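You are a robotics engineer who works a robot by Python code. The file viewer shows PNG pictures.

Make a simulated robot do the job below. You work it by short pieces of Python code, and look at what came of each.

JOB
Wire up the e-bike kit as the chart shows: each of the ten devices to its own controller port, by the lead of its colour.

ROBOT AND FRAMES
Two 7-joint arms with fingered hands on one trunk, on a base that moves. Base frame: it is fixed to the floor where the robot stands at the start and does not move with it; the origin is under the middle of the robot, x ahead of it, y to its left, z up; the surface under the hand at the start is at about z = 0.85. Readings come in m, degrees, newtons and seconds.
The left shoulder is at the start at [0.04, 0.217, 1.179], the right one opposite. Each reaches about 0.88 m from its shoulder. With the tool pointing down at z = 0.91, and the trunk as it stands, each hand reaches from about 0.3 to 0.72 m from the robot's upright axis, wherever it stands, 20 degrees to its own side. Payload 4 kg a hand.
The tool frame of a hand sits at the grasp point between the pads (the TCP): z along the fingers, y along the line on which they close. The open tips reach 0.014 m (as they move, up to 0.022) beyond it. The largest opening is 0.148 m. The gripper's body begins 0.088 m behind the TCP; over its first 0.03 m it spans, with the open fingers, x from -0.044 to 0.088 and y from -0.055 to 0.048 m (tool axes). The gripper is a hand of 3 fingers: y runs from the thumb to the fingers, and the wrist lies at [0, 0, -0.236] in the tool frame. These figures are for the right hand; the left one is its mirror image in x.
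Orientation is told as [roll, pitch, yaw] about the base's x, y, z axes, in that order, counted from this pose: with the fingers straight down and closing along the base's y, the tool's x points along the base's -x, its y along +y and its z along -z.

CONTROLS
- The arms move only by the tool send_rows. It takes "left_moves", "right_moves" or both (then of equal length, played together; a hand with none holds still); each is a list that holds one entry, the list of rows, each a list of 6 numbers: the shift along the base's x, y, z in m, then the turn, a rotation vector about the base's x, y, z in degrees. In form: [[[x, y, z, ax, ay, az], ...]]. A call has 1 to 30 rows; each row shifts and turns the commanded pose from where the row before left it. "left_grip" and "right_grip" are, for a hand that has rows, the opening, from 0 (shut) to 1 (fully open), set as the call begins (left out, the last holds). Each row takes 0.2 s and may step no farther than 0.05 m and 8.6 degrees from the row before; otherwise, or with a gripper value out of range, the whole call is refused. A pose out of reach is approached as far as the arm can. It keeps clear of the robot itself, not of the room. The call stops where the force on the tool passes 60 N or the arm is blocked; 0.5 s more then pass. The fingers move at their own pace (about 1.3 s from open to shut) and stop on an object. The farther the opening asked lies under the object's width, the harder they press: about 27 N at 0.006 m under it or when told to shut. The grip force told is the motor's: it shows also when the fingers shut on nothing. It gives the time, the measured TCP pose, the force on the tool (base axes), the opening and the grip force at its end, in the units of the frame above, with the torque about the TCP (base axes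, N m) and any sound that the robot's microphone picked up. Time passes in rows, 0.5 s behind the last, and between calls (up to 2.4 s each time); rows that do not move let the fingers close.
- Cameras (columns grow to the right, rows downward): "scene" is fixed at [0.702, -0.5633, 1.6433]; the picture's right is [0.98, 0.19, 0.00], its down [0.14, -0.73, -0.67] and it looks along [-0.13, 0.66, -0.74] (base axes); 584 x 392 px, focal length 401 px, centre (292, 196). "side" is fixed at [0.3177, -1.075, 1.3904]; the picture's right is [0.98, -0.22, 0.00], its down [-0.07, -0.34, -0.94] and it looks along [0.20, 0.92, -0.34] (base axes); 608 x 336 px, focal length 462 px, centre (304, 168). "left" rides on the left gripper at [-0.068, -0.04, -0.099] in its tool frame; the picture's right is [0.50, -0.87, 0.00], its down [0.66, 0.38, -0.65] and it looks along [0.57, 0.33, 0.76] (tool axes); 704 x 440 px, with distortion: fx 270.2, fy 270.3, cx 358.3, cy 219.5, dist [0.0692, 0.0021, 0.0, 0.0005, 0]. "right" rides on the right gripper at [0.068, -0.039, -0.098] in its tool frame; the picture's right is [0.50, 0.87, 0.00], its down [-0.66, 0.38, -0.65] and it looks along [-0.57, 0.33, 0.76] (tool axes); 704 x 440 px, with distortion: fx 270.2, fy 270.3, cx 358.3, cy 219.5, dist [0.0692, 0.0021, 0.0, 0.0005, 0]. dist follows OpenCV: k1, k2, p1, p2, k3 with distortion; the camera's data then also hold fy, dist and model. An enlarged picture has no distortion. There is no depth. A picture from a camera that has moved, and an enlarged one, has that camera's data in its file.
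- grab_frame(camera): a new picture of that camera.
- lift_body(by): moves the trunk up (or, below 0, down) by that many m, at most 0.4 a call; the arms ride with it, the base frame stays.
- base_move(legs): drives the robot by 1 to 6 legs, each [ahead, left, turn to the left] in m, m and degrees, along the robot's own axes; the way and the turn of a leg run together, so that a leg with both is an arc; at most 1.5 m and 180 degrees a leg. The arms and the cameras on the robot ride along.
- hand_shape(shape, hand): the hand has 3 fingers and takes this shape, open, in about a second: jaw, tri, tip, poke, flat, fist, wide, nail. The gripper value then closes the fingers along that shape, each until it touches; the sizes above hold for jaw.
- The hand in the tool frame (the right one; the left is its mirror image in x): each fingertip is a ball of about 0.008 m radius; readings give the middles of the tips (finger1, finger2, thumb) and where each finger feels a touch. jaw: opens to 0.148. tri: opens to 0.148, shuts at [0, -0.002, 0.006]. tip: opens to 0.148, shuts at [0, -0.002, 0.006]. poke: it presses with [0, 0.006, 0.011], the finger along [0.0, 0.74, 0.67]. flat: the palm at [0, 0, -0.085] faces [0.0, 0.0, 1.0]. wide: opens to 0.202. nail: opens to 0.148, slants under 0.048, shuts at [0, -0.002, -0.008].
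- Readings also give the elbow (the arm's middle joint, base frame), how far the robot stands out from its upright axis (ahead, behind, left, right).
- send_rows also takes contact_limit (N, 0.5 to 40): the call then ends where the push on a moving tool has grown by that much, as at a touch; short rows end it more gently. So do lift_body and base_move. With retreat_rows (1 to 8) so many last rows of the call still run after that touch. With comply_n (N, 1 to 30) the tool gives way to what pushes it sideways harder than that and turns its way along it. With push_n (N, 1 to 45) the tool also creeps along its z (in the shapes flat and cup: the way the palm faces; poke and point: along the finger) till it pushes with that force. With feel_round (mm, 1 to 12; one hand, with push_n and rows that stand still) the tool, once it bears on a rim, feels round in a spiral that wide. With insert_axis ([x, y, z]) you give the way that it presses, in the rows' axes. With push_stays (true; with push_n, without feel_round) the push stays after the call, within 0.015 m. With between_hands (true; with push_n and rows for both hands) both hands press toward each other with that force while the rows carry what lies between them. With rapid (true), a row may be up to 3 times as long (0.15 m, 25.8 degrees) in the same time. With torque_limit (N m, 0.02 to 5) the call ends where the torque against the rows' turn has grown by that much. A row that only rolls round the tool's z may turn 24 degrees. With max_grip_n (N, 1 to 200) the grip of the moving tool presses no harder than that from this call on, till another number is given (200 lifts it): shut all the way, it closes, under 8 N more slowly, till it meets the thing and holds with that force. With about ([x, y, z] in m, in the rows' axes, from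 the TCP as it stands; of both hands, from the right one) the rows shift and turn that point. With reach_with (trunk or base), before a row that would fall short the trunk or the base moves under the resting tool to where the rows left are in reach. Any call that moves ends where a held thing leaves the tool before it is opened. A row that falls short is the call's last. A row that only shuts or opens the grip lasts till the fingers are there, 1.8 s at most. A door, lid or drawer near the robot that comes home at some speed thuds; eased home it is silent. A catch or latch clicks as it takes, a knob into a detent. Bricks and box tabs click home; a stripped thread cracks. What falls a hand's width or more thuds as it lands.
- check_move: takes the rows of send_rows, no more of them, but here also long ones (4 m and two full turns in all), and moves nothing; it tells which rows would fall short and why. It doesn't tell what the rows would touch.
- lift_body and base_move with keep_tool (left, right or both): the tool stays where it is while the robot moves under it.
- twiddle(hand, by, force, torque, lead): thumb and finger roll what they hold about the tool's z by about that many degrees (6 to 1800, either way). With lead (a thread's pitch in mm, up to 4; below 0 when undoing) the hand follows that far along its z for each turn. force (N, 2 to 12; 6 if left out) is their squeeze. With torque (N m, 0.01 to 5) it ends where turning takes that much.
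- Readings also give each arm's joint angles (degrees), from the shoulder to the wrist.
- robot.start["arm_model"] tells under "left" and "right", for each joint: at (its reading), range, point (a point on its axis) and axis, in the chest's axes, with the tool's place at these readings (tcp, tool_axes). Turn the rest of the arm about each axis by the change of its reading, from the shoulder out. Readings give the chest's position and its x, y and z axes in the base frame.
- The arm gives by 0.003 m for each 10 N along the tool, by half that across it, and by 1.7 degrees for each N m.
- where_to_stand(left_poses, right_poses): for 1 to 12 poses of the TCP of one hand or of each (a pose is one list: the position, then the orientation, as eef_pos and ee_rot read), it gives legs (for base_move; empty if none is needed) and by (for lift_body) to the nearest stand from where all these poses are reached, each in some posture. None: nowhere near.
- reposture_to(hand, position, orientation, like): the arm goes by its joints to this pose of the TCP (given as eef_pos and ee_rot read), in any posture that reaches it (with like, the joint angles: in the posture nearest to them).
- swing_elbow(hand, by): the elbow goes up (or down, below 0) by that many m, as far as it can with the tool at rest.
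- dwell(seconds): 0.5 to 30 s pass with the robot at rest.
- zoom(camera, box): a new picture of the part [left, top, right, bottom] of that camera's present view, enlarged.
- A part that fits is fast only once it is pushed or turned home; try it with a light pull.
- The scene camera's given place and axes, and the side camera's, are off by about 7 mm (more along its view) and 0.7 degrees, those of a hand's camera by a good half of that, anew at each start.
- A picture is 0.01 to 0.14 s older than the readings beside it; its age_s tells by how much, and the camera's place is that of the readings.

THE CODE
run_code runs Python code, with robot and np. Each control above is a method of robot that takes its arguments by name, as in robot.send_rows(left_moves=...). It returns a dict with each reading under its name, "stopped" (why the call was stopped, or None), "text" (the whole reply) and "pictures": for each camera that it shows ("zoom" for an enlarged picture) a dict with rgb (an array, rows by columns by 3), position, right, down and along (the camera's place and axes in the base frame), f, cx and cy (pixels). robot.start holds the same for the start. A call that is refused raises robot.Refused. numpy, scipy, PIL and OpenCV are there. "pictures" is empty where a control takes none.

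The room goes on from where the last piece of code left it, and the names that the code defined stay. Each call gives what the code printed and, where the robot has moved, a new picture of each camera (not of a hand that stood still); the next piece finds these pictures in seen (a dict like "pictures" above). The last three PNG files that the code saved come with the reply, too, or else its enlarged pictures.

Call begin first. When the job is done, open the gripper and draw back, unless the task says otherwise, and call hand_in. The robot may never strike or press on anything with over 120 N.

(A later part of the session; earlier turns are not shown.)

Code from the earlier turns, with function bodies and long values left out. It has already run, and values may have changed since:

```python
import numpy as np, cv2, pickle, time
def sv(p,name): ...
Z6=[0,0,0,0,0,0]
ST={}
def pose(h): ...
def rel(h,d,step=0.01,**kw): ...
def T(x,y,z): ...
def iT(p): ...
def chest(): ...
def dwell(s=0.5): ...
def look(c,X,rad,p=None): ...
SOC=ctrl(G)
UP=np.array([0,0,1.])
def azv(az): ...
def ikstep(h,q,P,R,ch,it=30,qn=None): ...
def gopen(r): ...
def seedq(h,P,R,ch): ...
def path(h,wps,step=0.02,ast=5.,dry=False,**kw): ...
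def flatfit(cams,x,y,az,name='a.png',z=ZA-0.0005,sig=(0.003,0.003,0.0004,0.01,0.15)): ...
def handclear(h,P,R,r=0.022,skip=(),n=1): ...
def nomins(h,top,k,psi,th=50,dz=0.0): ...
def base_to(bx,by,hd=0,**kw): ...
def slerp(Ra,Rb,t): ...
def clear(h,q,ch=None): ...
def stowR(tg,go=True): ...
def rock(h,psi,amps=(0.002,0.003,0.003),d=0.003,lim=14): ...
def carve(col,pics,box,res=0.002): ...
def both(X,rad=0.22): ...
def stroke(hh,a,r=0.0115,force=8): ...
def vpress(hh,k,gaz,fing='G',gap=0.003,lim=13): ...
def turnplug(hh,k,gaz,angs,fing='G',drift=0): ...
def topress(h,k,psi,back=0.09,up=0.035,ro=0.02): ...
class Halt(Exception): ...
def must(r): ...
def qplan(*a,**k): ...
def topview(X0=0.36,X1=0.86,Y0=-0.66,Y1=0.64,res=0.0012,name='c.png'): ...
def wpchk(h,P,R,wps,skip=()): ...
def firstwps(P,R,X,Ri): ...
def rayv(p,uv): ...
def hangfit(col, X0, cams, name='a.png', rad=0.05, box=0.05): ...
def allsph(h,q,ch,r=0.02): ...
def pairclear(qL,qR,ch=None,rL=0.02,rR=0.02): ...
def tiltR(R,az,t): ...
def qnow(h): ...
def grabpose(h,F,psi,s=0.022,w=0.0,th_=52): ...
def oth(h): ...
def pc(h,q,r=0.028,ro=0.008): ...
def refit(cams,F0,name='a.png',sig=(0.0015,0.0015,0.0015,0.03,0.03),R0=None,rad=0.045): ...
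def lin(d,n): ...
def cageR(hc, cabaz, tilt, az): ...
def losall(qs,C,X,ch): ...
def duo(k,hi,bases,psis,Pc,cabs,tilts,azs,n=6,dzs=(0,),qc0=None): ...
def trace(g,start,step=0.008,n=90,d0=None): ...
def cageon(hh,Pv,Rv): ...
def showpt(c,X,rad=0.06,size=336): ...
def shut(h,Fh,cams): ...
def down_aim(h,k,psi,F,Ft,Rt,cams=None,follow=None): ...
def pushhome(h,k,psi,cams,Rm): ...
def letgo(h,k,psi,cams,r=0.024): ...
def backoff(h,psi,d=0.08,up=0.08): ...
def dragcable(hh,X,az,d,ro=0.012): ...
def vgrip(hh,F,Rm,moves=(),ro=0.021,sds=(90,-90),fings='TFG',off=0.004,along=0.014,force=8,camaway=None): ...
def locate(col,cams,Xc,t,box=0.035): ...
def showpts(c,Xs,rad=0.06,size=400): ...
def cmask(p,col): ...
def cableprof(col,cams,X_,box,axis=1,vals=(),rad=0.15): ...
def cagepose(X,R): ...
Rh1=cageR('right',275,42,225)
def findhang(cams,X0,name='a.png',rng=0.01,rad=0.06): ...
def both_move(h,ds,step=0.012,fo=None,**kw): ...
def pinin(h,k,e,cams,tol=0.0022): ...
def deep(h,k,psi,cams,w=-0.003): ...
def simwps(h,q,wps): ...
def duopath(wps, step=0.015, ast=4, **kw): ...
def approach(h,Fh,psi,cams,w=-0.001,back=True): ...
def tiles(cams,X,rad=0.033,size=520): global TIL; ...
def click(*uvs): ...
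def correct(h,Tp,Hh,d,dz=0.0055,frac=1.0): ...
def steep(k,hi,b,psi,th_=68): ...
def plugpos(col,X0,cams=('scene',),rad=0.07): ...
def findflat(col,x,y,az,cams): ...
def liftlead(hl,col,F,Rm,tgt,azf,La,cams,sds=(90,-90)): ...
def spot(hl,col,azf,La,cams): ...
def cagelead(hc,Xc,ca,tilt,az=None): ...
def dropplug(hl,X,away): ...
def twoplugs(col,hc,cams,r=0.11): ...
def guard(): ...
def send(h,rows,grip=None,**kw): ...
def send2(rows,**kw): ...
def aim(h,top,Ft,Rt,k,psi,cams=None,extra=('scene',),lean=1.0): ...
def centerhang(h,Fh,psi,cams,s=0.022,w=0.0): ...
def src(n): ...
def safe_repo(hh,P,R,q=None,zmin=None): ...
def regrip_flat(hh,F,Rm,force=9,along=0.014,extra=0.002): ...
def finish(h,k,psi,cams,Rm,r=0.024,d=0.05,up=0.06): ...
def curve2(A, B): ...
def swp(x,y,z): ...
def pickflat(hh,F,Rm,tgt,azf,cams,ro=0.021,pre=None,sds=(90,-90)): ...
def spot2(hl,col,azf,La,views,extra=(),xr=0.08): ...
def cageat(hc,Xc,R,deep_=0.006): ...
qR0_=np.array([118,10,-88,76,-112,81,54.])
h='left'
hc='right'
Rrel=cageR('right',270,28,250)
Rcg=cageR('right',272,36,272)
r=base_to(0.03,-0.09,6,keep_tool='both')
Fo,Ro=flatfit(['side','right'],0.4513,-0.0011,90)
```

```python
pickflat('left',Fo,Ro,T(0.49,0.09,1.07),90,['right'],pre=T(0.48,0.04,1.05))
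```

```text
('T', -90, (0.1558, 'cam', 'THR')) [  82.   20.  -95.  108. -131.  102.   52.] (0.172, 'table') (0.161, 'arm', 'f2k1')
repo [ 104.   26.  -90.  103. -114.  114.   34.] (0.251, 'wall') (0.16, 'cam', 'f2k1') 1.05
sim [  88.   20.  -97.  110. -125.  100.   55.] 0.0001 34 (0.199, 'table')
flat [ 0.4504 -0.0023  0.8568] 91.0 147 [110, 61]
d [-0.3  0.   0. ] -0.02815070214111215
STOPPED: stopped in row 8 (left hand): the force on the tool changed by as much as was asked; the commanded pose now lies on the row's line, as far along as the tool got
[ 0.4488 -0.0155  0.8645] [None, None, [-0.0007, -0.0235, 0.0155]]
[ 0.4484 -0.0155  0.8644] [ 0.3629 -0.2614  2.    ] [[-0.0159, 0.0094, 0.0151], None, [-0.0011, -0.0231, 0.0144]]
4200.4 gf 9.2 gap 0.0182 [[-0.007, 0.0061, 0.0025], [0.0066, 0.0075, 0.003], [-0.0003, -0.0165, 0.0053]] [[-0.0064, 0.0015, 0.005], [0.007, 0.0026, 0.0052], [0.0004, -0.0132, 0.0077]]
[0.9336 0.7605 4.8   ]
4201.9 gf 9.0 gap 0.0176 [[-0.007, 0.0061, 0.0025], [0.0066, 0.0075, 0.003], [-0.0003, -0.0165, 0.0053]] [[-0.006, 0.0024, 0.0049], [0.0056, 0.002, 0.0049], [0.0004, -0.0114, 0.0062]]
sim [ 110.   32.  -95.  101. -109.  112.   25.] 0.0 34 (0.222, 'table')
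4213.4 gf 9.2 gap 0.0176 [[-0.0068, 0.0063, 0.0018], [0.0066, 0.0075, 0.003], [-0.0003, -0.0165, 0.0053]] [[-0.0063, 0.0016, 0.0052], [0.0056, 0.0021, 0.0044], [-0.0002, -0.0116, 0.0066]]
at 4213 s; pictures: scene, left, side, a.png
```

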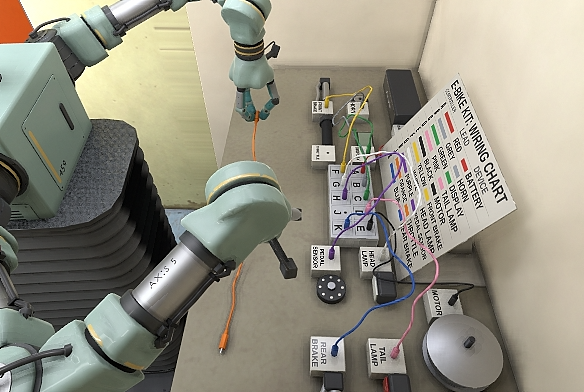

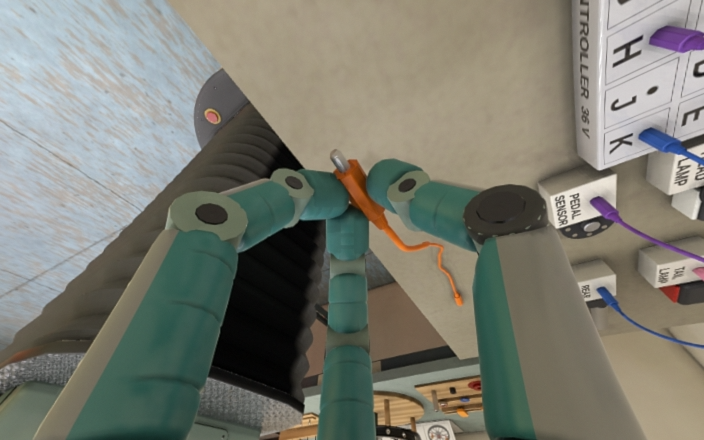

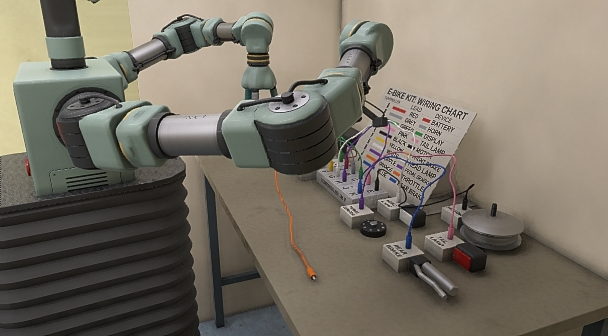

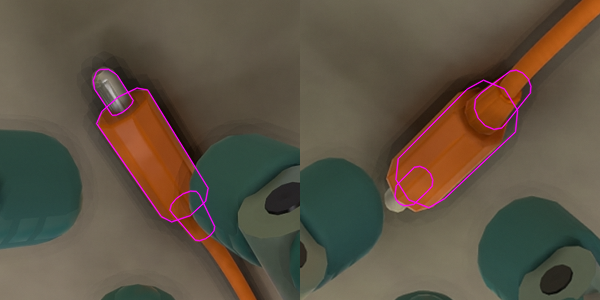

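```python
Xc,t=spot2('left','orange',90,0.235,[(T(0.54,-0.19,1.09),Rcg),(T(0.44,-0.18,1.08),Rcg)],xr=0.06)
```

```text
sim [ 96.  50. -80. 100. -89.  88.  29.] 0.0 44 (0.255, 'table')
sim [ 94.  57. -76. 124. -91.  81.  49.] 0.0 20 (0.247, 'table')
2319
0.098 [0.492 0.014 1.03 ]
0.122 [ 0.496 -0.006  1.019]
0.146 [ 0.496 -0.023  1.002]
0.17 [ 0.491 -0.04   0.986]
0.194 [ 0.485 -0.056  0.969]
0.218 [ 0.481 -0.074  0.954]
0.242 [ 0.478 -0.092  0.938]
0.266 [ 0.48  -0.11   0.923]
spot [ 0.4787 -0.0857  0.9432] La 0.234 t [-0.07 -0.76 -0.65] -96
at 4222 s; pictures: scene, right, side, a.png
```

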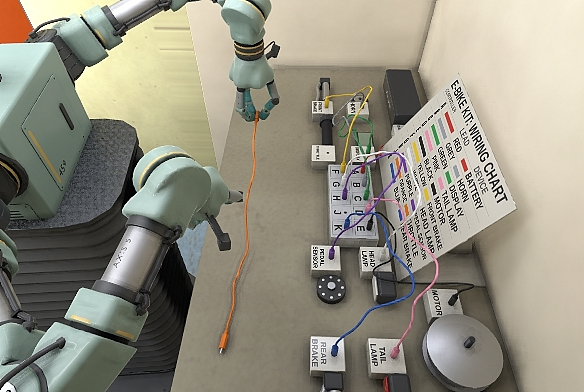

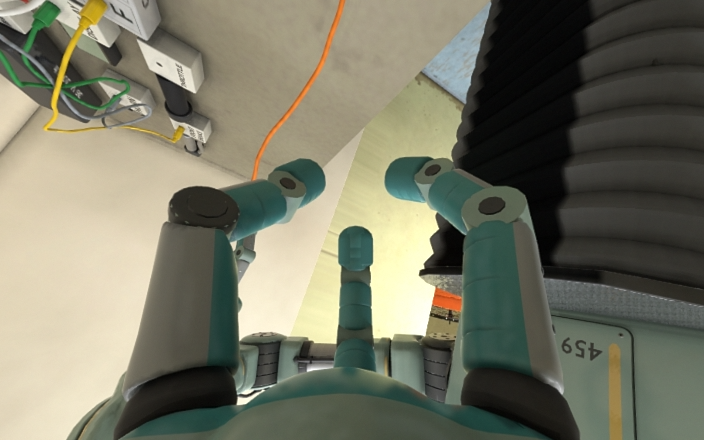

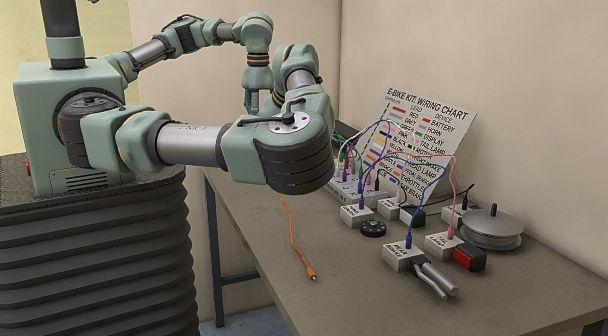

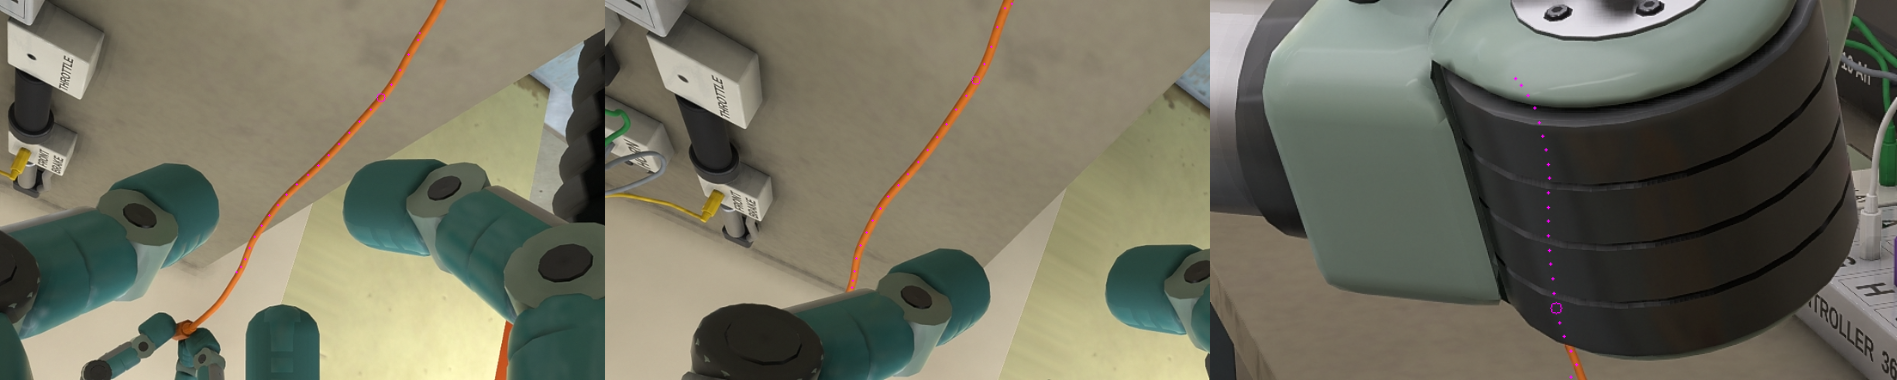

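```python
Rcg=cageR('right',266,38,266)
cageat('right',Xc,Rcg)
```

```text
[  77.   41.  -86.  119. -115.   62.   69.] 0.0 (0.134, 'f1k1', 'f2k2') (0.162, 'table') (0.1215, 'Tk2', 'PED')
sim [  80.   46.  -83.  121. -109.   66.   66.] 0.0 19 (0.18, 'table')
at [ 1.3 -1.5  0.7]
4234.3 gf 5.0 gap 0.0 [[0.0069, 0.0037, 0.0062], [-0.0061, 0.0037, 0.0068], [0.0001, -0.0059, 0.0074]] None
at 4235 s; pictures: scene, right, side, a.png
```

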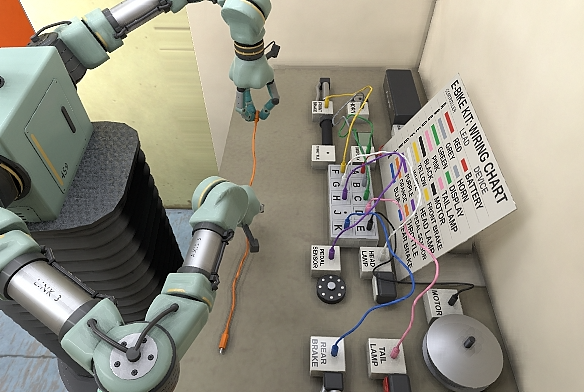

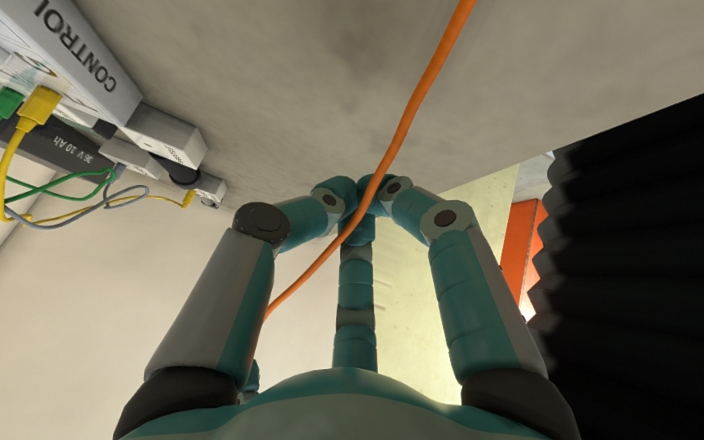

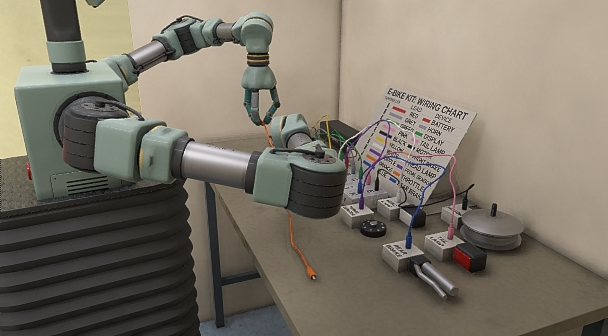

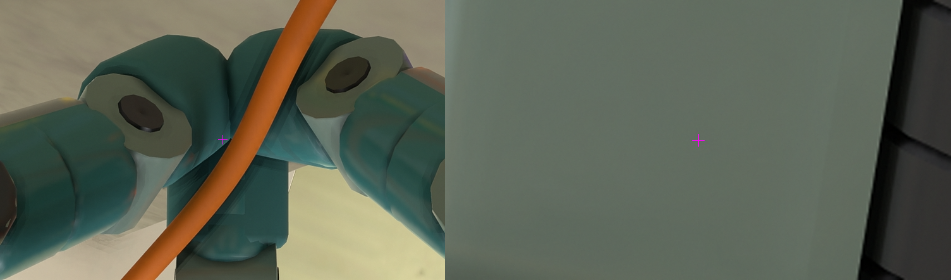

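```python
Rr=pose('left')[1]
must(path('left',[(T(0.497,0.122,0.98),Rr),(T(0.50,0.118,0.876),Rr)],step=0.012,contact_limit=2.5))
send('left',[Z6]*4,grip=gopen(0.026)); must(rel('left',T(0,0.02,0.06),step=0.012,contact_limit=2.5)); must(rel('left',T(0.02,0.09,0.11),step=0.025))
wps=[(T(0.48,-0.04,1.06),Rcg),(T(0.49,-0.04,1.17),slerp(Rcg,Rh1,0.5)),(T(0.51,-0.05,1.23),Rh1),(T(0.56,-0.06,1.27),Rh1)]
print(simwps('right',qnow('right'),wps))
must(path('right',wps,step=0.012,contact_limit=2.5)); dwell(2.5)
Xlo,Xhi=twoplugs('orange','right',['scene','side'],r=0.08)
```

```text
sim [  89.   35. -100.  102. -122.   96.   32.] 0.0 41 (0.18, 'cableF')
([array([  93.,   35.,  -79.,  115., -104.,   73.,   71.]), array([ 110.,   32.,  -79.,  114., -107.,   82.,   70.]), array([ 120.,   30.,  -82.,  113., -113.,   86.,   66.]), array([ 122.,   29.,  -83.,   99., -108.,   87.,   52.])], np.float64(0.0), 25, (0.239, 'table'))
sim [ 122.   29.  -83.   99. -108.   87.   52.] 0.0 25 (0.239, 'table')
plug [ 0.5632 -0.1124  0.9773] 5.5 off [ 0.001 -0.053 -0.293]
plug [ 0.5872 -0.0224  1.0673] 5.3 off [ 0.025  0.037 -0.203]
at 4270 s; pictures: scene, right, left, side, a.png
```

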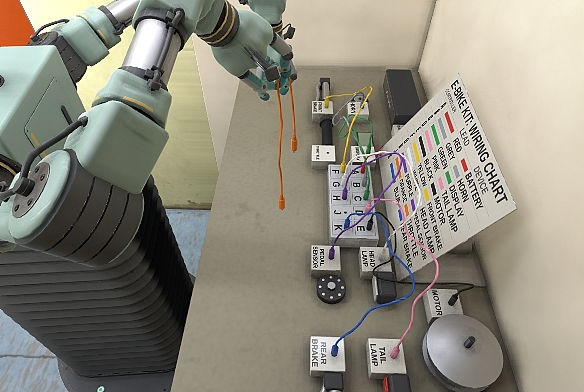

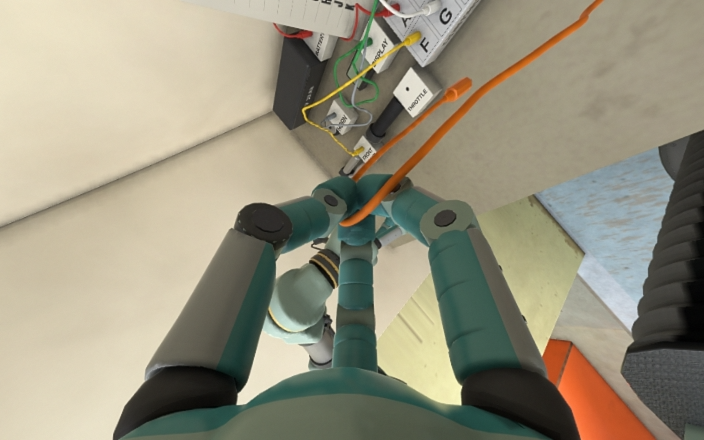

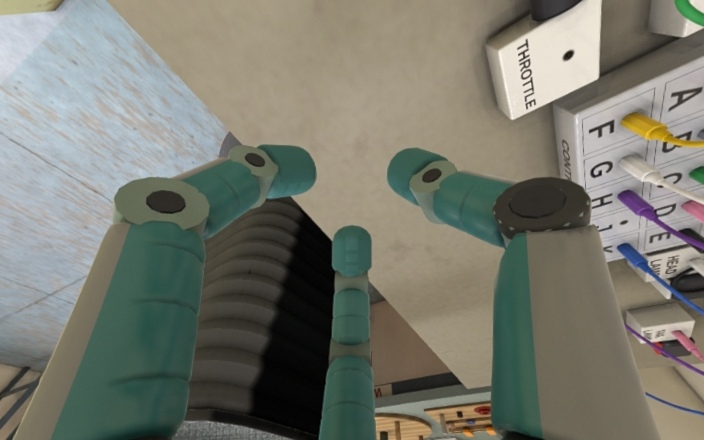

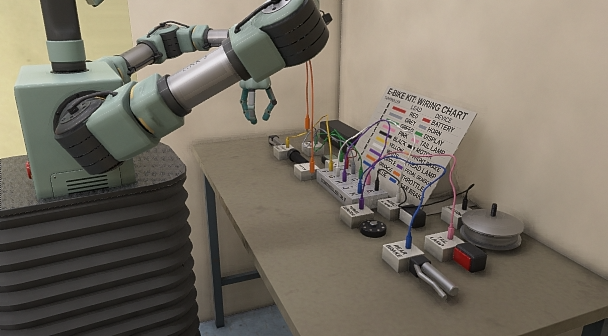

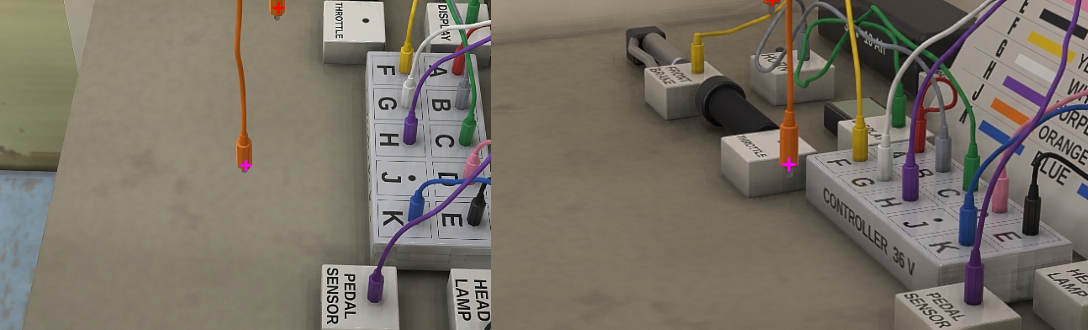

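```python
k='J'; off=T(0.001,-0.053,-0.293)
o=duo('J','left',[(0.08,by,hd) for by in (-0.12,-0.18) for hd in (10,15)],[172,177,183],T(0.675,0.002,1.19),[275],[42],[225],qc0=qR0_,n=12)
for psi in (170,177,184,190):
    for th_ in (52,58,64):
        X2,R2=nomins(h,'T',k,psi,th_); print(psi,th_,handclear(h,X2+0.006*UP,R2,0.0225,n=3))
for col in ('yellow','white','purple','green'):
    pics=[look(c,T(0.74,0.1,0.98),0.25) for c in ('scene','side')]
    g=carve(col,pics,[(0.64,0.85),(-0.2,0.4),(0.93,1.12)],0.002)
    print(col,len(g))
    for z in np.arange(0.94,1.11,0.02):
        m=g[np.abs(g[:,2]-z)<0.002]
        out=[]
        while len(m):
            c=m[0]; s=np.linalg.norm(m-c,axis=1)<0.025; out.append(m[s].mean(0)[:2].round(3).tolist()); m=m[~s]
        print('  ',round(z,2),out)
```

```text
6, -119, 88, -139, 62, -108] [112, 21, -89, 89, -115, 75, 58] (0.132, 'cableH') (0.302, 'cableREAR') (0.054, 'arm', 'f1k2') (0.018, 'lf2k1') (0.0011, 'Ttip', 'ctrl')
46.7 (0.08, -0.12, 10) 0 183 (275, 42, 225) [99, 3, -119, 87, -139, 66, -103] [112, 21, -89, 89, -115, 75, 58] (0.132, 'cableK') (0.302, 'cableREAR') (0.054, 'arm', 'f1k2') (0.019, 'lf2k1') (0.0011, 'Ttip', 'ctrl')
45.6 (0.08, -0.12, 15) 0 172 (275, 42, 225) [101, 0, -123, 83, -131, 50, -110] [113, 27, -91, 94, -117, 77, 60] (0.129, 'cableH') (0.296, 'cableREAR') (0.055, 'arm', 'f1k2') (0.017, 'lf2k1') (0.0011, 'Ttip', 'ctrl')
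45.6 (0.08, -0.12, 15) 0 177 (275, 42, 225) [98, 0, -117, 83, -136, 59, -112] [113, 27, -91, 94, -117, 77, 60] (0.132, 'cableH') (0.296, 'cableREAR') (0.054, 'arm', 'f1k2') (0.018, 'lf2k1') (0.0011, 'Ttip', 'ctrl')
45.5 (0.08, -0.18, 10) 0 177 (275, 42, 225) [98, 14, -118, 92, -140, 59, -111] [112, 11, -89, 81, -115, 75, 58] (0.132, 'cableH') (0.303, 'cableREAR') (0.054, 'arm', 'f1k2') (0.018, 'lf2k1') (0.0011, 'Ttip', 'ctrl')
45.2 (0.08, -0.18, 15) 0 172 (275, 42, 225) [101, 7, -124, 87, -131, 47, -113] [113, 18, -91, 86, -117, 76, 62] (0.129, 'cableH') (0.298, 'cableREAR') (0.055, 'arm', 'f1k2') (0.017, 'lf2k1') (0.0011, 'Ttip', 'ctrl')
44.7 (0.08, -0.18, 10) 0 183 (275, 42, 225) [99, 12, -119, 91, -141, 64, -106] [112, 11, -89, 81, -115, 75, 58] (0.132, 'cableK') (0.303, 'cableREAR') (0.054, 'arm', 'f1k2') (0.019, 'lf2k1') (0.0011, 'Ttip', 'ctrl')
43.1 (0.08, -0.12, 15) 0 183 (275, 42, 225) [98, -2, -118, 81, -136, 64, -107] [113, 27, -91, 94, -117, 77, 60] (0.132, 'cableK') (0.296, 'cableREAR') (0.054, 'arm', 'f1k2') (0.019, 'lf2k1') (0.0011, 'Ttip', 'ctrl')
170 52 [(0.0028, 'Ttip', 'ctrl'), (0.0059, 'f2k1', 'plugK'), (0.0061, 'f1k1', 'plugH')]
170 58 [(0.0049, 'f2k1', 'plugK'), (0.005, 'Ttip', 'ctrl'), (0.0065, 'f1k1', 'plugH')]
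170 64 [(0.004, 'f2k1', 'plugK'), (0.007, 'f1k1', 'plugH'), (0.0073, 'Ttip', 'ctrl')]
177 52 [(0.0028, 'Ttip', 'ctrl'), (0.0052, 'f2k1', 'plugK'), (0.0053, 'f1k1', 'plugH')]
177 58 [(0.0047, 'f2k1', 'plugK'), (0.005, 'Ttip', 'ctrl'), (0.0052, 'f1k1', 'plugH')]
177 64 [(0.0042, 'f2k1', 'plugK'), (0.0051, 'f1k1', 'plugH'), (0.0073, 'Ttip', 'ctrl')]
184 52 [(0.0028, 'Ttip', 'ctrl'), (0.0053, 'f1k1', 'plugH'), (0.0054, 'f2k1', 'plugK')]
184 58 [(0.0047, 'f1k1', 'plugH'), (0.005, 'Ttip', 'ctrl'), (0.0053, 'f2k1', 'plugK')]
184 64 [(0.0041, 'f1k1', 'plugH'), (0.0053, 'f2k1', 'plugK'), (0.0073, 'Ttip', 'ctrl')]
190 52 [(0.0028, 'Ttip', 'ctrl'), (0.0059, 'f1k1', 'plugH'), (0.0061, 'f2k1', 'plugK')]
190 58 [(0.005, 'Ttip', 'ctrl'), (0.005, 'f1k1', 'plugH'), (0.0066, 'f2k1', 'plugK')]
190 64 [(0.004, 'f1k1', 'plugH'), (0.007, 'f2k1', 'plugK'), (0.0073, 'Ttip', 'ctrl')]
yellow 3608
   0.94 [[0.669, 0.319], [0.704, 0.076], [0.71, 0.094], [0.752, 0.371], [0.761, 0.381]]
   0.96 [[0.71, 0.095], [0.716, 0.11], [0.754, 0.344], [0.77, 0.36], [0.785, 0.377]]
   0.98 [[0.714, 0.112], [0.72, 0.129], [0.771, 0.333], [0.782, 0.347]]
   1.0 [[0.722, 0.139], [0.73, 0.16], [0.74, 0.185], [0.75, 0.209], [0.76, 0.232], [0.77, 0.255], [0.779, 0.303], [0.778, 0.274], [0.785, 0.319]]
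   1.02 [[0.772, 0.252], [0.779, 0.268]]
   1.04 []
   1.06 []
   1.08 []
   1.1 []
white 131711
   0.94 [[0.672, -0.025], [0.681, 0.038], [0.683, 0.001], [0.684, 0.057], [0.699, 0.024], [0.711, 0.047]]
   0.96 [[0.674, -0.035], [0.677, -0.008], [0.688, 0.004], [0.691, -0.034], [0.828, 0.003], [0.842, 0.034], [0.843, 0.055], [0.846, -0.082], [0.848, 0.082]]
   0.98 [[0.668, 0.079], [0.665, -0.084], [0.665, -0.049], [0.813, -0.012], [0.825, 0.012], [0.829, 0.034], [0.835, -0.034], [0.836, -0.104], [0.844, 0.053], [0.845, 0.014], [0.846, -0.024], [0.847, 0.077], [0.848, -0.049]]
   1.0 [[0.643, 0.023], [0.81, -0.08], [0.805, -0.032], [0.811, -0.007], [0.814, -0.098], [0.815, 0.019], [0.828, -0.066], [0.832, 0.039], [0.839, -0.091], [0.844, -0.036], [0.844, 0.054], [0.845, -0.069], [0.845, -0.115], [0.844, -0.002], [0.845, 0.022], [0.848, 0.077], [0.848, 0.132]]
   1.02 [[0.802, -0.129], [0.806, -0.022], [0.809, -0.088], [0.814, 0.004], [0.819, -0.058], [0.819, -0.118], [0.823, 0.067], [0.828, -0.137], [0.831, -0.035], [0.829, 0.026], [0.836, -0.081], [0.839, 0.046], [0.841, 0.086], [0.842, -0.117], [0.845, -0.062], [0.845, -0.016], [0.846, 0.017], [0.846, 0.11], [0.847, -0.094], [0.847, 0.044], [0.847, 0.06]]
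   1.04 [[0.716, -0.154], [0.786, 0.011], [0.793, -0.147], [0.793, -0.116], [0.791, -0.072], [0.798, -0.037], [0.806, 0.024], [0.811, -0.1], [0.809, -0.014], [0.817, 0.049], [0.819, -0.138], [0.822, -0.074], [0.823, -0.033], [0.827, 0.007], [0.833, -0.12], [0.833, 0.066], [0.839, -0.058], [0.838, -0.15], [0.842, 0.028], [0.846, -0.019], [0.844, 0.086], [0.844, -0.1], [0.846, -0.128], [0.846, -0.11], [0.847, -0.042], [0.847, 0.057], [0.848, 0.006], [0.848, 0.106]]
   1.06 [[0.707, -0.171], [0.711, -0.155], [0.752, -0.047], [0.778, -0.019], [0.784, -0.162], [0.787, -0.132], [0.784, -0.093], [0.789, -0.054], [0.794, -0.001], [0.802, -0.116], [0.8, -0.037], [0.809, 0.018], [0.815, -0.161], [0.816, -0.093], [0.824, -0.063], [0.818, -0.023], [0.825, -0.135], [0.824, 0.037], [0.831, 0.01], [0.832, -0.116], [0.83, -0.164], [0.836, -0.047], [0.835, -0.076], [0.839, 0.058], [0.838, -0.141], [0.84, -0.015], [0.842, 0.026], [0.846, 0.08], [0.845, -0.062], [0.848, 0.046]]
   1.08 [[0.697, -0.189], [0.707, -0.181], [0.708, -0.113], [0.749, -0.063], [0.774, -0.041], [0.781, -0.176], [0.783, -0.145], [0.782, -0.111], [0.789, -0.086], [0.789, -0.024], [0.795, -0.054], [0.803, -0.004], [0.803, -0.125], [0.808, -0.176], [0.811, -0.104], [0.812, -0.039], [0.818, -0.078], [0.818, -0.184], [0.818, 0.015], [0.825, -0.018], [0.824, -0.153], [0.826, -0.058], [0.828, -0.124], [0.834, 0.035], [0.832, -0.093], [0.829, -0.175], [0.831, -0.035], [0.839, 0.004], [0.844, -0.078], [0.844, 0.057], [0.845, -0.135], [0.846, 0.028], [0.848, -0.116]]
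   1.1 [[0.677, -0.189], [0.7, -0.196], [0.697, -0.161], [0.705, -0.134], [0.744, -0.086], [0.769, -0.063], [0.777, -0.187], [0.777, -0.16], [0.777, -0.128], [0.78, -0.097], [0.784, -0.045], [0.788, -0.077], [0.799, -0.025], [0.801, -0.144], [0.804, -0.192], [0.812, -0.174], [0.81, -0.117], [0.806, -0.06], [0.814, -0.004], [0.818, -0.092], [0.82, -0.041], [0.822, -0.155], [0.819, -0.185], [0.827, -0.125], [0.827, -0.069], [0.83, 0.015], [0.835, -0.017], [0.839, -0.101], [0.836, -0.047], [0.843, 0.036], [0.839, -0.154], [0.845, 0.001], [0.846, -0.139], [0.848, 0.058], [0.848, -0.088]]
purple 5942
   0.94 [[0.707, -0.01], [0.711, 0.001], [0.742, 0.055], [0.795, -0.026], [0.806, -0.013], [0.818, 0.002], [0.844, 0.055], [0.848, 0.069]]
   0.96 [[0.712, -0.001], [0.728, 0.024], [0.735, 0.035], [0.781, -0.059], [0.792, -0.044], [0.815, -0.009], [0.823, 0.005], [0.848, 0.022]]
   0.98 [[0.714, -0.008], [0.726, 0.008], [0.761, -0.099], [0.773, -0.082], [0.787, -0.059], [0.844, 0.005]]
   1.0 [[0.713, -0.025], [0.728, -0.008], [0.74, 0.003], [0.756, -0.117], [0.766, -0.102], [0.836, -0.011]]
   1.02 [[0.704, -0.056], [0.741, -0.017], [0.751, -0.135], [0.752, -0.008], [0.761, -0.122], [0.829, -0.027]]
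   1.04 [[0.696, -0.09], [0.746, -0.152], [0.761, -0.13], [0.765, -0.018], [0.776, -0.108], [0.778, -0.009], [0.789, -0.089], [0.801, -0.071], [0.822, -0.045]]
   1.06 [[0.69, -0.122], [0.758, -0.141], [0.772, -0.123], [0.786, -0.101], [0.79, -0.023], [0.796, -0.086], [0.815, -0.056]]
   1.08 [[0.685, -0.153], [0.756, -0.152]]
   1.1 [[0.682, -0.181]]
green 3184
   0.94 [[0.712, 0.188], [0.709, 0.168], [0.715, 0.223], [0.737, 0.266], [0.736, 0.204], [0.755, -0.02], [0.756, 0.112], [0.763, -0.002], [0.767, 0.252], [0.783, 0.173], [0.789, 0.189]]
   0.96 [[0.714, 0.154], [0.72, 0.223], [0.725, 0.17], [0.729, 0.237], [0.749, 0.103], [0.76, 0.005], [0.786, 0.191]]
   0.98 [[0.71, 0.129], [0.717, 0.193], [0.76, 0.081], [0.753, 0.029], [0.762, 0.069], [0.769, 0.191], [0.767, 0.092]]
   1.0 [[0.698, 0.13], [0.731, 0.125], [0.735, 0.086]]
   1.02 []
   1.04 []
   1.06 []
   1.08 []
   1.1 []
at 4270 s; pictures: 5794_zoom.png, 5796_zoom.png, 5798_zoom.png
```

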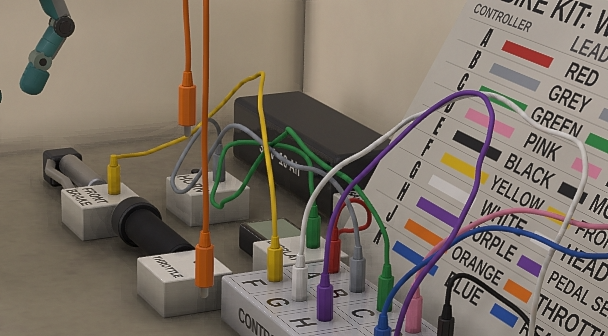

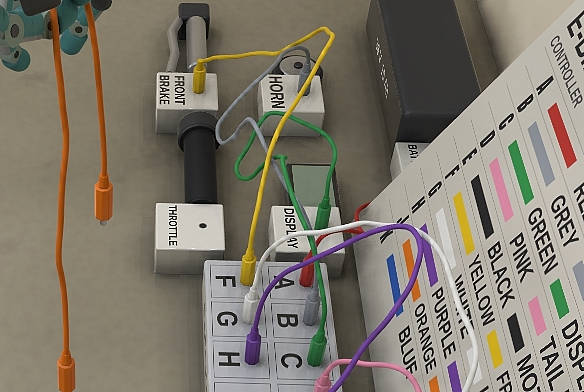

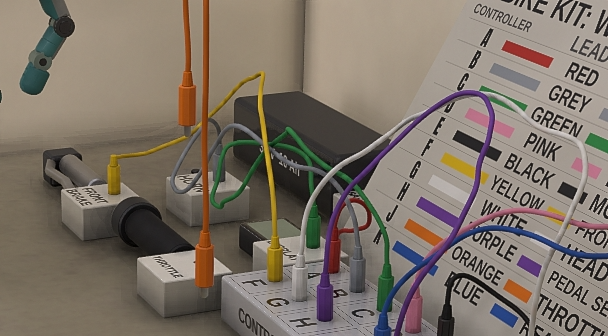

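```python
h='left'; hc='right'; k='J'; psi=178; cams=['left','side']
must(path(h,[(T(0.52,0.19,1.07),pose(h)[1])],step=0.02))
r=base_to(0.08,-0.14,12,keep_tool='both'); print(r['stopped'],'cut short' in r['text'])
for hh in ('left','right'): print(hh,iT(pose(hh)[0]),qnow(hh).round(0),clear(hh,qnow(hh)))
Ft_=T(0.662,-0.052,0.938); Pg,Rg=grabpose(h,Ft_,psi); Pa=T(0.55,0.17,1.06)
qg=seedq(h,Pg,Rg,chest()); qa,e_=ikstep(h,qg,Pa,Rg,chest(),80); print(qg.round(0),qa.round(0),e_,qnow(h).round(0))
safe_repo(h,Pa,Rg,qa)
must(path(hc,[(Ft_-off+T(-0.02,-0.01,0.02),Rh1),(Ft_-off,Rh1)],step=0.008,contact_limit=2.5))
X0=pose(hc)[0]+off
Pg,Rg=grabpose(h,X0,psi); P0=Pg+0.085*azv(psi)+0.015*UP
print(simwps(h,qnow(h),[(T(0.565,0.05,1.0),Rg),(P0,Rg)]))
must(path(h,[(T(0.565,0.05,1.0),Rg),(P0,Rg)],step=0.018,contact_limit=4)); dwell(1.5)
Fh,Rh=findhang(['side','scene'],X0)
```

```text
sim [ 112.   40. -100.   91. -111.  115.    6.] 0.0 46 (0.182, 'wall')
base [ 0.0794 -0.1371 12.1   ]
None False
left [0.5193 0.1897 1.0718] [ 113.   42.  -99.   97. -111.  115.    4.] (0.196, 'wall')
right [ 0.562  -0.0594  1.27  ] [ 124.   30.  -80.  109. -113.   93.   66.] (0.329, 'table')
[ 107.    9. -118.  103. -140.   68. -104.] [ 128.   49. -124.  126. -127.   64. -127.] 2.1282116942783335e-05 [ 113.   42.  -99.   97. -111.  115.    4.]
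repo [ 128.   49. -124.  126. -127.   64. -127.] (0.17, 'wall') (0.142, 'cam', 'f2tip') 1.06
sim [ 116.   20.  -86.   88. -116.   83.   56.] 0.0 43 (0.312, 'table')
([array([ 114.,   30., -117.,  127., -145.,   75., -106.]), array([ 110.,   13., -115.,  122., -148.,   82.,  -97.])], np.float64(0.0001), 15, (0.232, 'table'))
sim [ 110.   13. -115.  122. -148.   82.  -97.] 0.0001 15 (0.232, 'table')
hang [ 0.6645 -0.0538  0.9413] d [ 0.001  0.013 -1.   ] 214 [131, 96]
at 4297 s; pictures: scene, right, left, side, a.png
```

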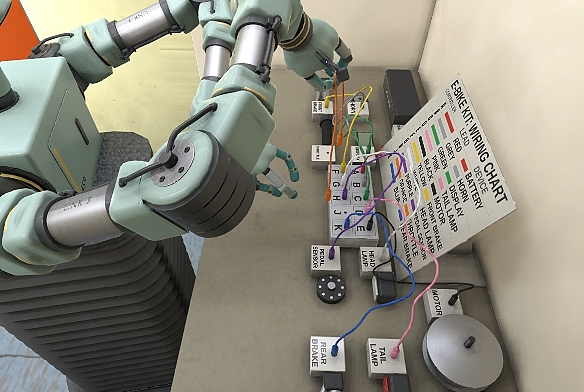

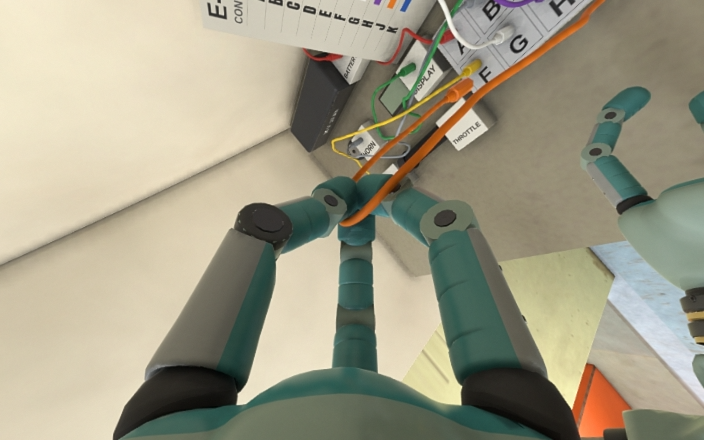

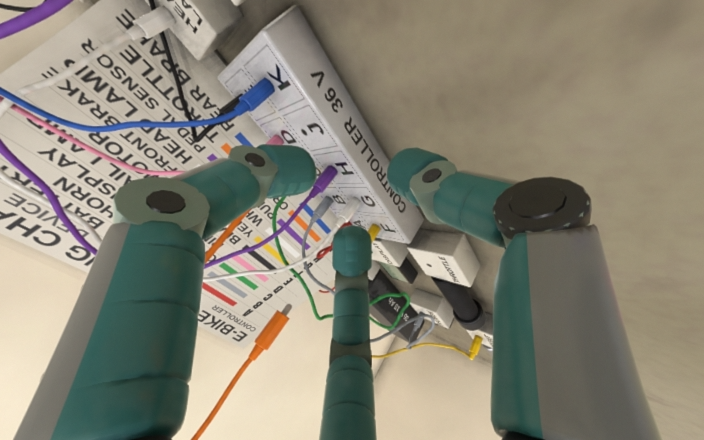

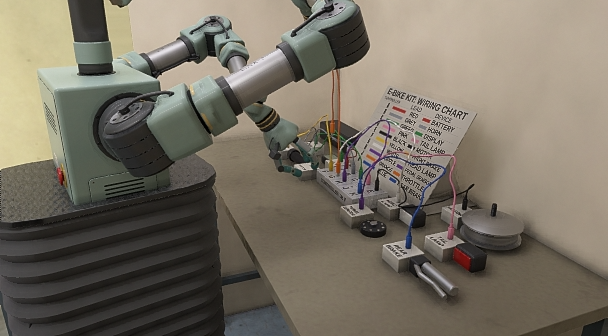

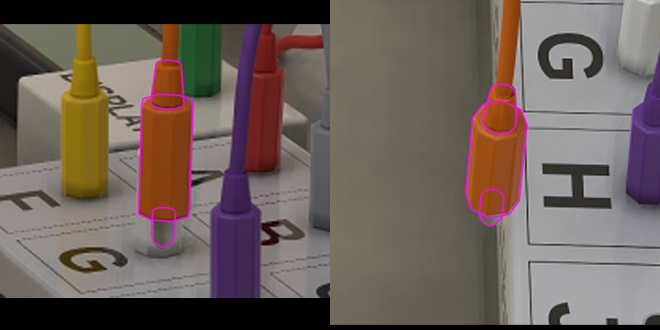

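```python
Fh=approach(h,Fh,psi,cams,w=-0.0024)
```

```text
pair (0.073, 'arm', 'f1k2') (0.0478, 'f2tip', 'plugK')
sim [ 108.   11. -117.  110. -143.   73. -101.] 0.0 18 (0.218, 'table')
face [ 0.6651 -0.0528  0.9409] d [-0.001  0.    -1.   ] 193 [135, 83]
e [ 6.6 -2.2 -0.4]
face [ 0.6649 -0.0535  0.9414] d [-0.003 -0.002 -1.   ] 190 [122, 72]
e [ 0.4 -0.5  0.2]
at 4305 s; pictures: scene, left, side, a.png
```

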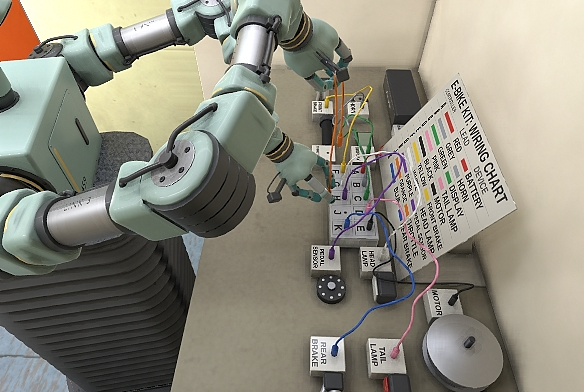

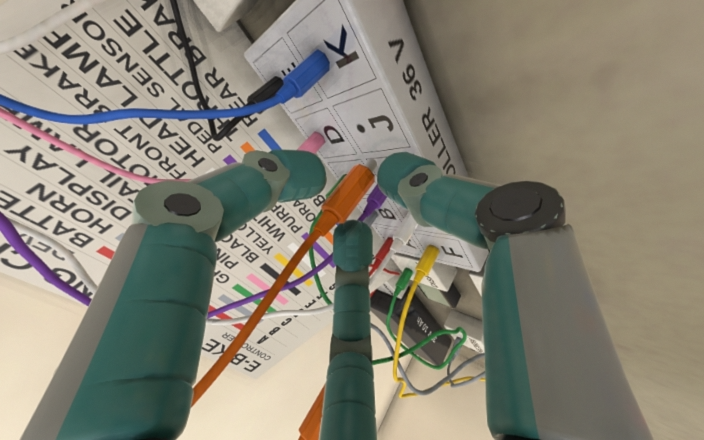

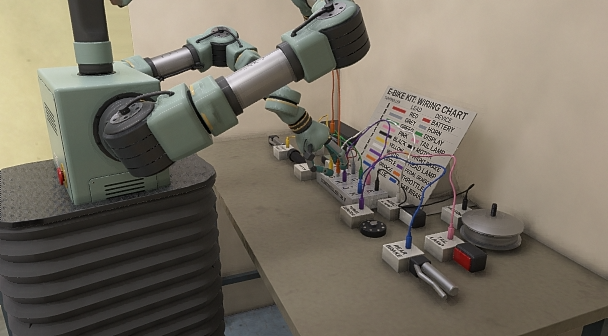

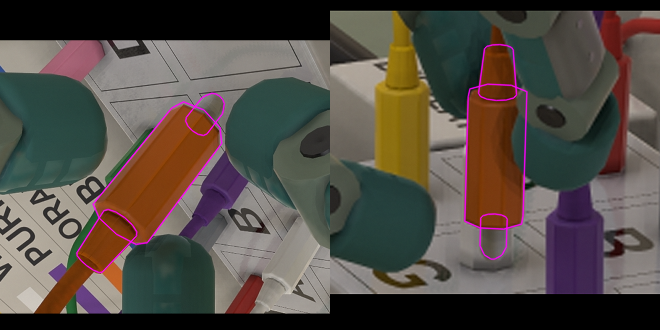

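```python
F,Ft,Rt=shut(h,Fh,cams)
assert ST[h+'_touch'] is not None
X2,R2=nomins(h,'T',k,psi,64); ql,_=ikstep(h,qnow(h),X2,R2,chest(),80)
for C in [T(0.672,0.0,1.18),T(0.68,-0.01,1.18),T(0.69,-0.02,1.18)]:
    for Rx in (Rh1,cageR('right',275,42,240)):
        qr,_=ikstep(hc,qnow(hc),C,Rx,chest(),80); print(iT(C),pairclear(ql,qr,None,0.022,0.008))
```

```text
4306.9 gf 14.2 gap 0.0102 [[-0.01, 0.0053, 0.0046], [0.0133, 0.0068, 0.0047], [-0.0001, -0.0081, 0.0043]] [[-0.0049, 0.0035, 0.0053], [0.0077, 0.0044, 0.0044], [-0.0004, -0.0025, 0.0069]]
face [ 0.6671 -0.0513  0.9422] d [ 0.191  0.019 -0.981] 59 [35, 35]
pinch-plug [-0.2 -1.8 20.9]
[0.672 0.    1.18 ] (-0.004, 'arm', 'f1k2')
[0.672 0.    1.18 ] (-0.002, 'arm', 'f1k2')
[ 0.68 -0.01  1.18] (0.003, 'arm', 'f1k2')
[ 0.68 -0.01  1.18] (0.005, 'arm', 'f1k2')
[ 0.69 -0.02  1.18] (0.013, 'arm', 'f1k2')
[ 0.69 -0.02  1.18] (0.015, 'arm', 'f1k2')
at 4307 s; pictures: scene, left, side, b.png
```

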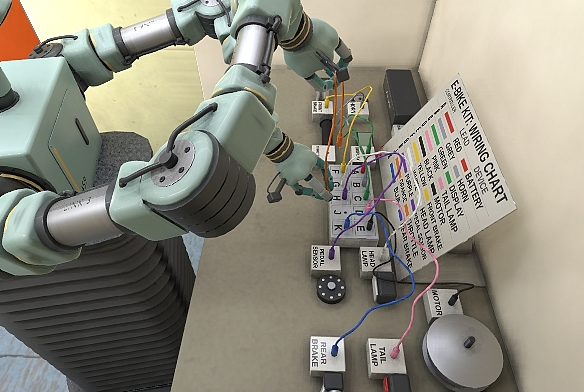

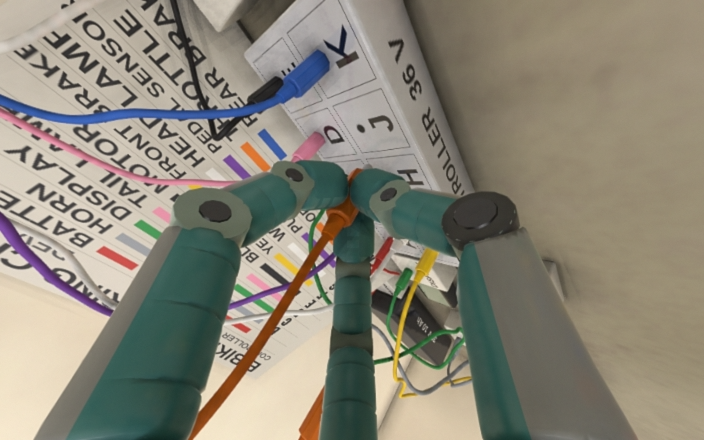

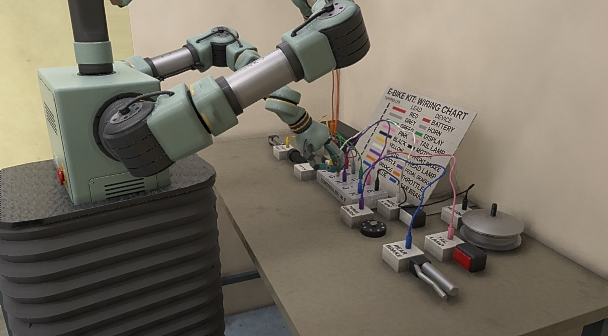

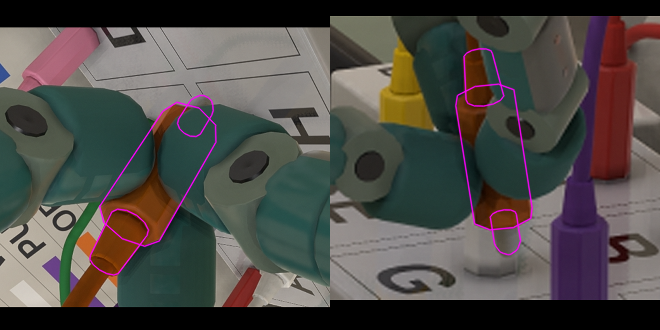

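```python
C=T(0.712,-0.018,1.183)
qr,_=ikstep(hc,qnow(hc),C,Rh1,chest(),80); pcl=pairclear(ql,qr,None,0.022,0.008); print(pcl); assert pcl[0]>0.025
d_=SOC[k]+0.034*UP-F
both_move(h,[d_],step=0.007,fo=[C+0.034*UP-pose(hc)[0]],contact_limit=3); F=F+d_; dwell(1)
e,Ft,Rt=down_aim(h,k,psi,F,Ft,Rt,cams=cams,follow=-0.034*UP); print(qnow(h).round(0),pc(h,qnow(h)))
```

```text
(0.031, 'arm', 'f1k2')
4313.0 d [ 0.197  0.01  -0.98 ] x [-1.7 -0.5  0.1  0.5 -0.6] score 34 [26, 30] | theta 63 pinch [-19.7  -0.4  -2.4] | tip-hole [ 0.6 -0.9 14.2] [(1, [0.1, -0.4, -0.2]), (1, [-0.2, 0.3, 0.5])]
4314.2 d [ 0.016 -0.007 -1.   ] x [ 0.4 -0.6  0.5  0.6 -0.4] score 41 [25, 23] | theta 64 pinch [-18.8  -0.9  -1.9] | tip-hole [ 0.1 -1.9  7.9] [(1, [-0.0, 0.0, -0.0]), (1, [-0.2, 0.3, 0.5])]
4315.1 d [ 0.038 -0.003 -0.999] x [ 0.5 -0.5  0.   1.3 -0.8] score 40 [27, 30] | theta 65 pinch [-19.3  -1.   -1.9] | tip-hole [0.2 0.4 4.7] [(1, [-0.2, -0.5, -0.5]), (1, [-0.1, 0.2, 0.4])]
e [-0.1 -0.3 -4.7]
[ 101.    6. -114.   80. -119.   66. -129.] (0.028, 'arm', 'f1k2')
at 4315 s; pictures: scene, right, left, side, a.png
```

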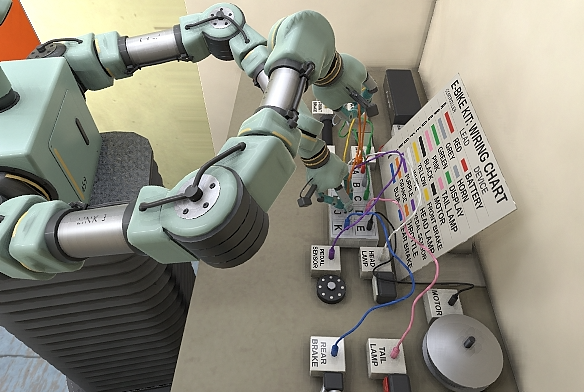

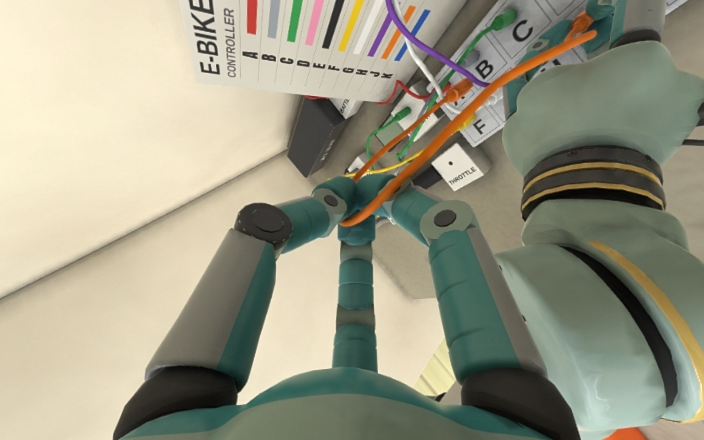

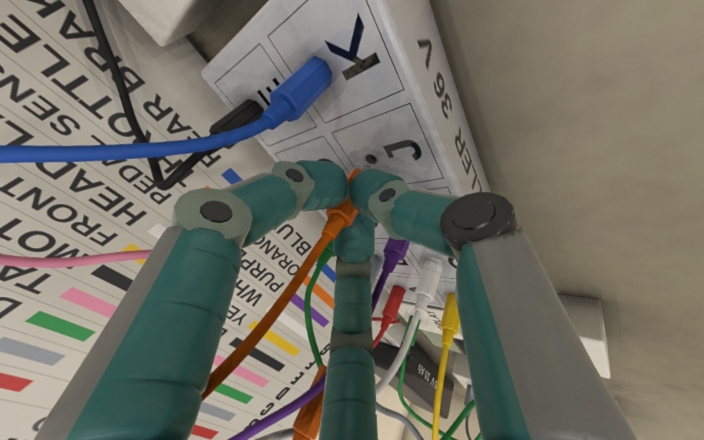

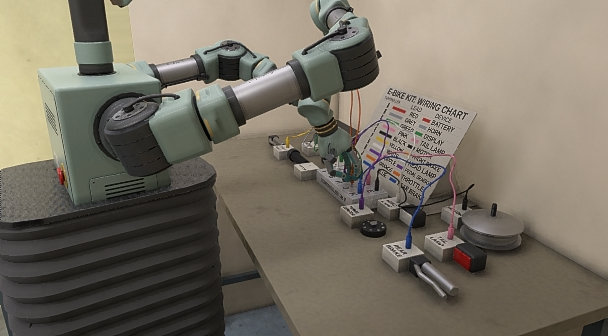

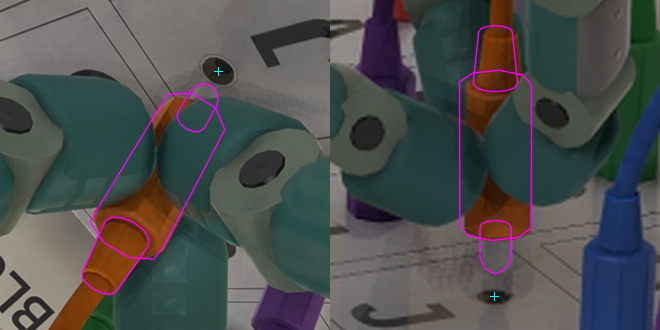

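```python
try: F,Rm=pinin(h,k,e+T(-0.0004,0.0002,0),cams,tol=0.0025)
except Halt: print('check failed')
tiles(cams,SOC[k]+0.004*UP,rad=0.016,size=380)
```

```text
pin in F [-1.2 -0.2  5.3] True
reg [None, None]
J face-hole mm [-0.1  0.4  6.1] d [-0.032 -0.053 -0.998] 53 [33, 31]
at 4317 s; pictures: scene, left, side, c.png, a.png
```

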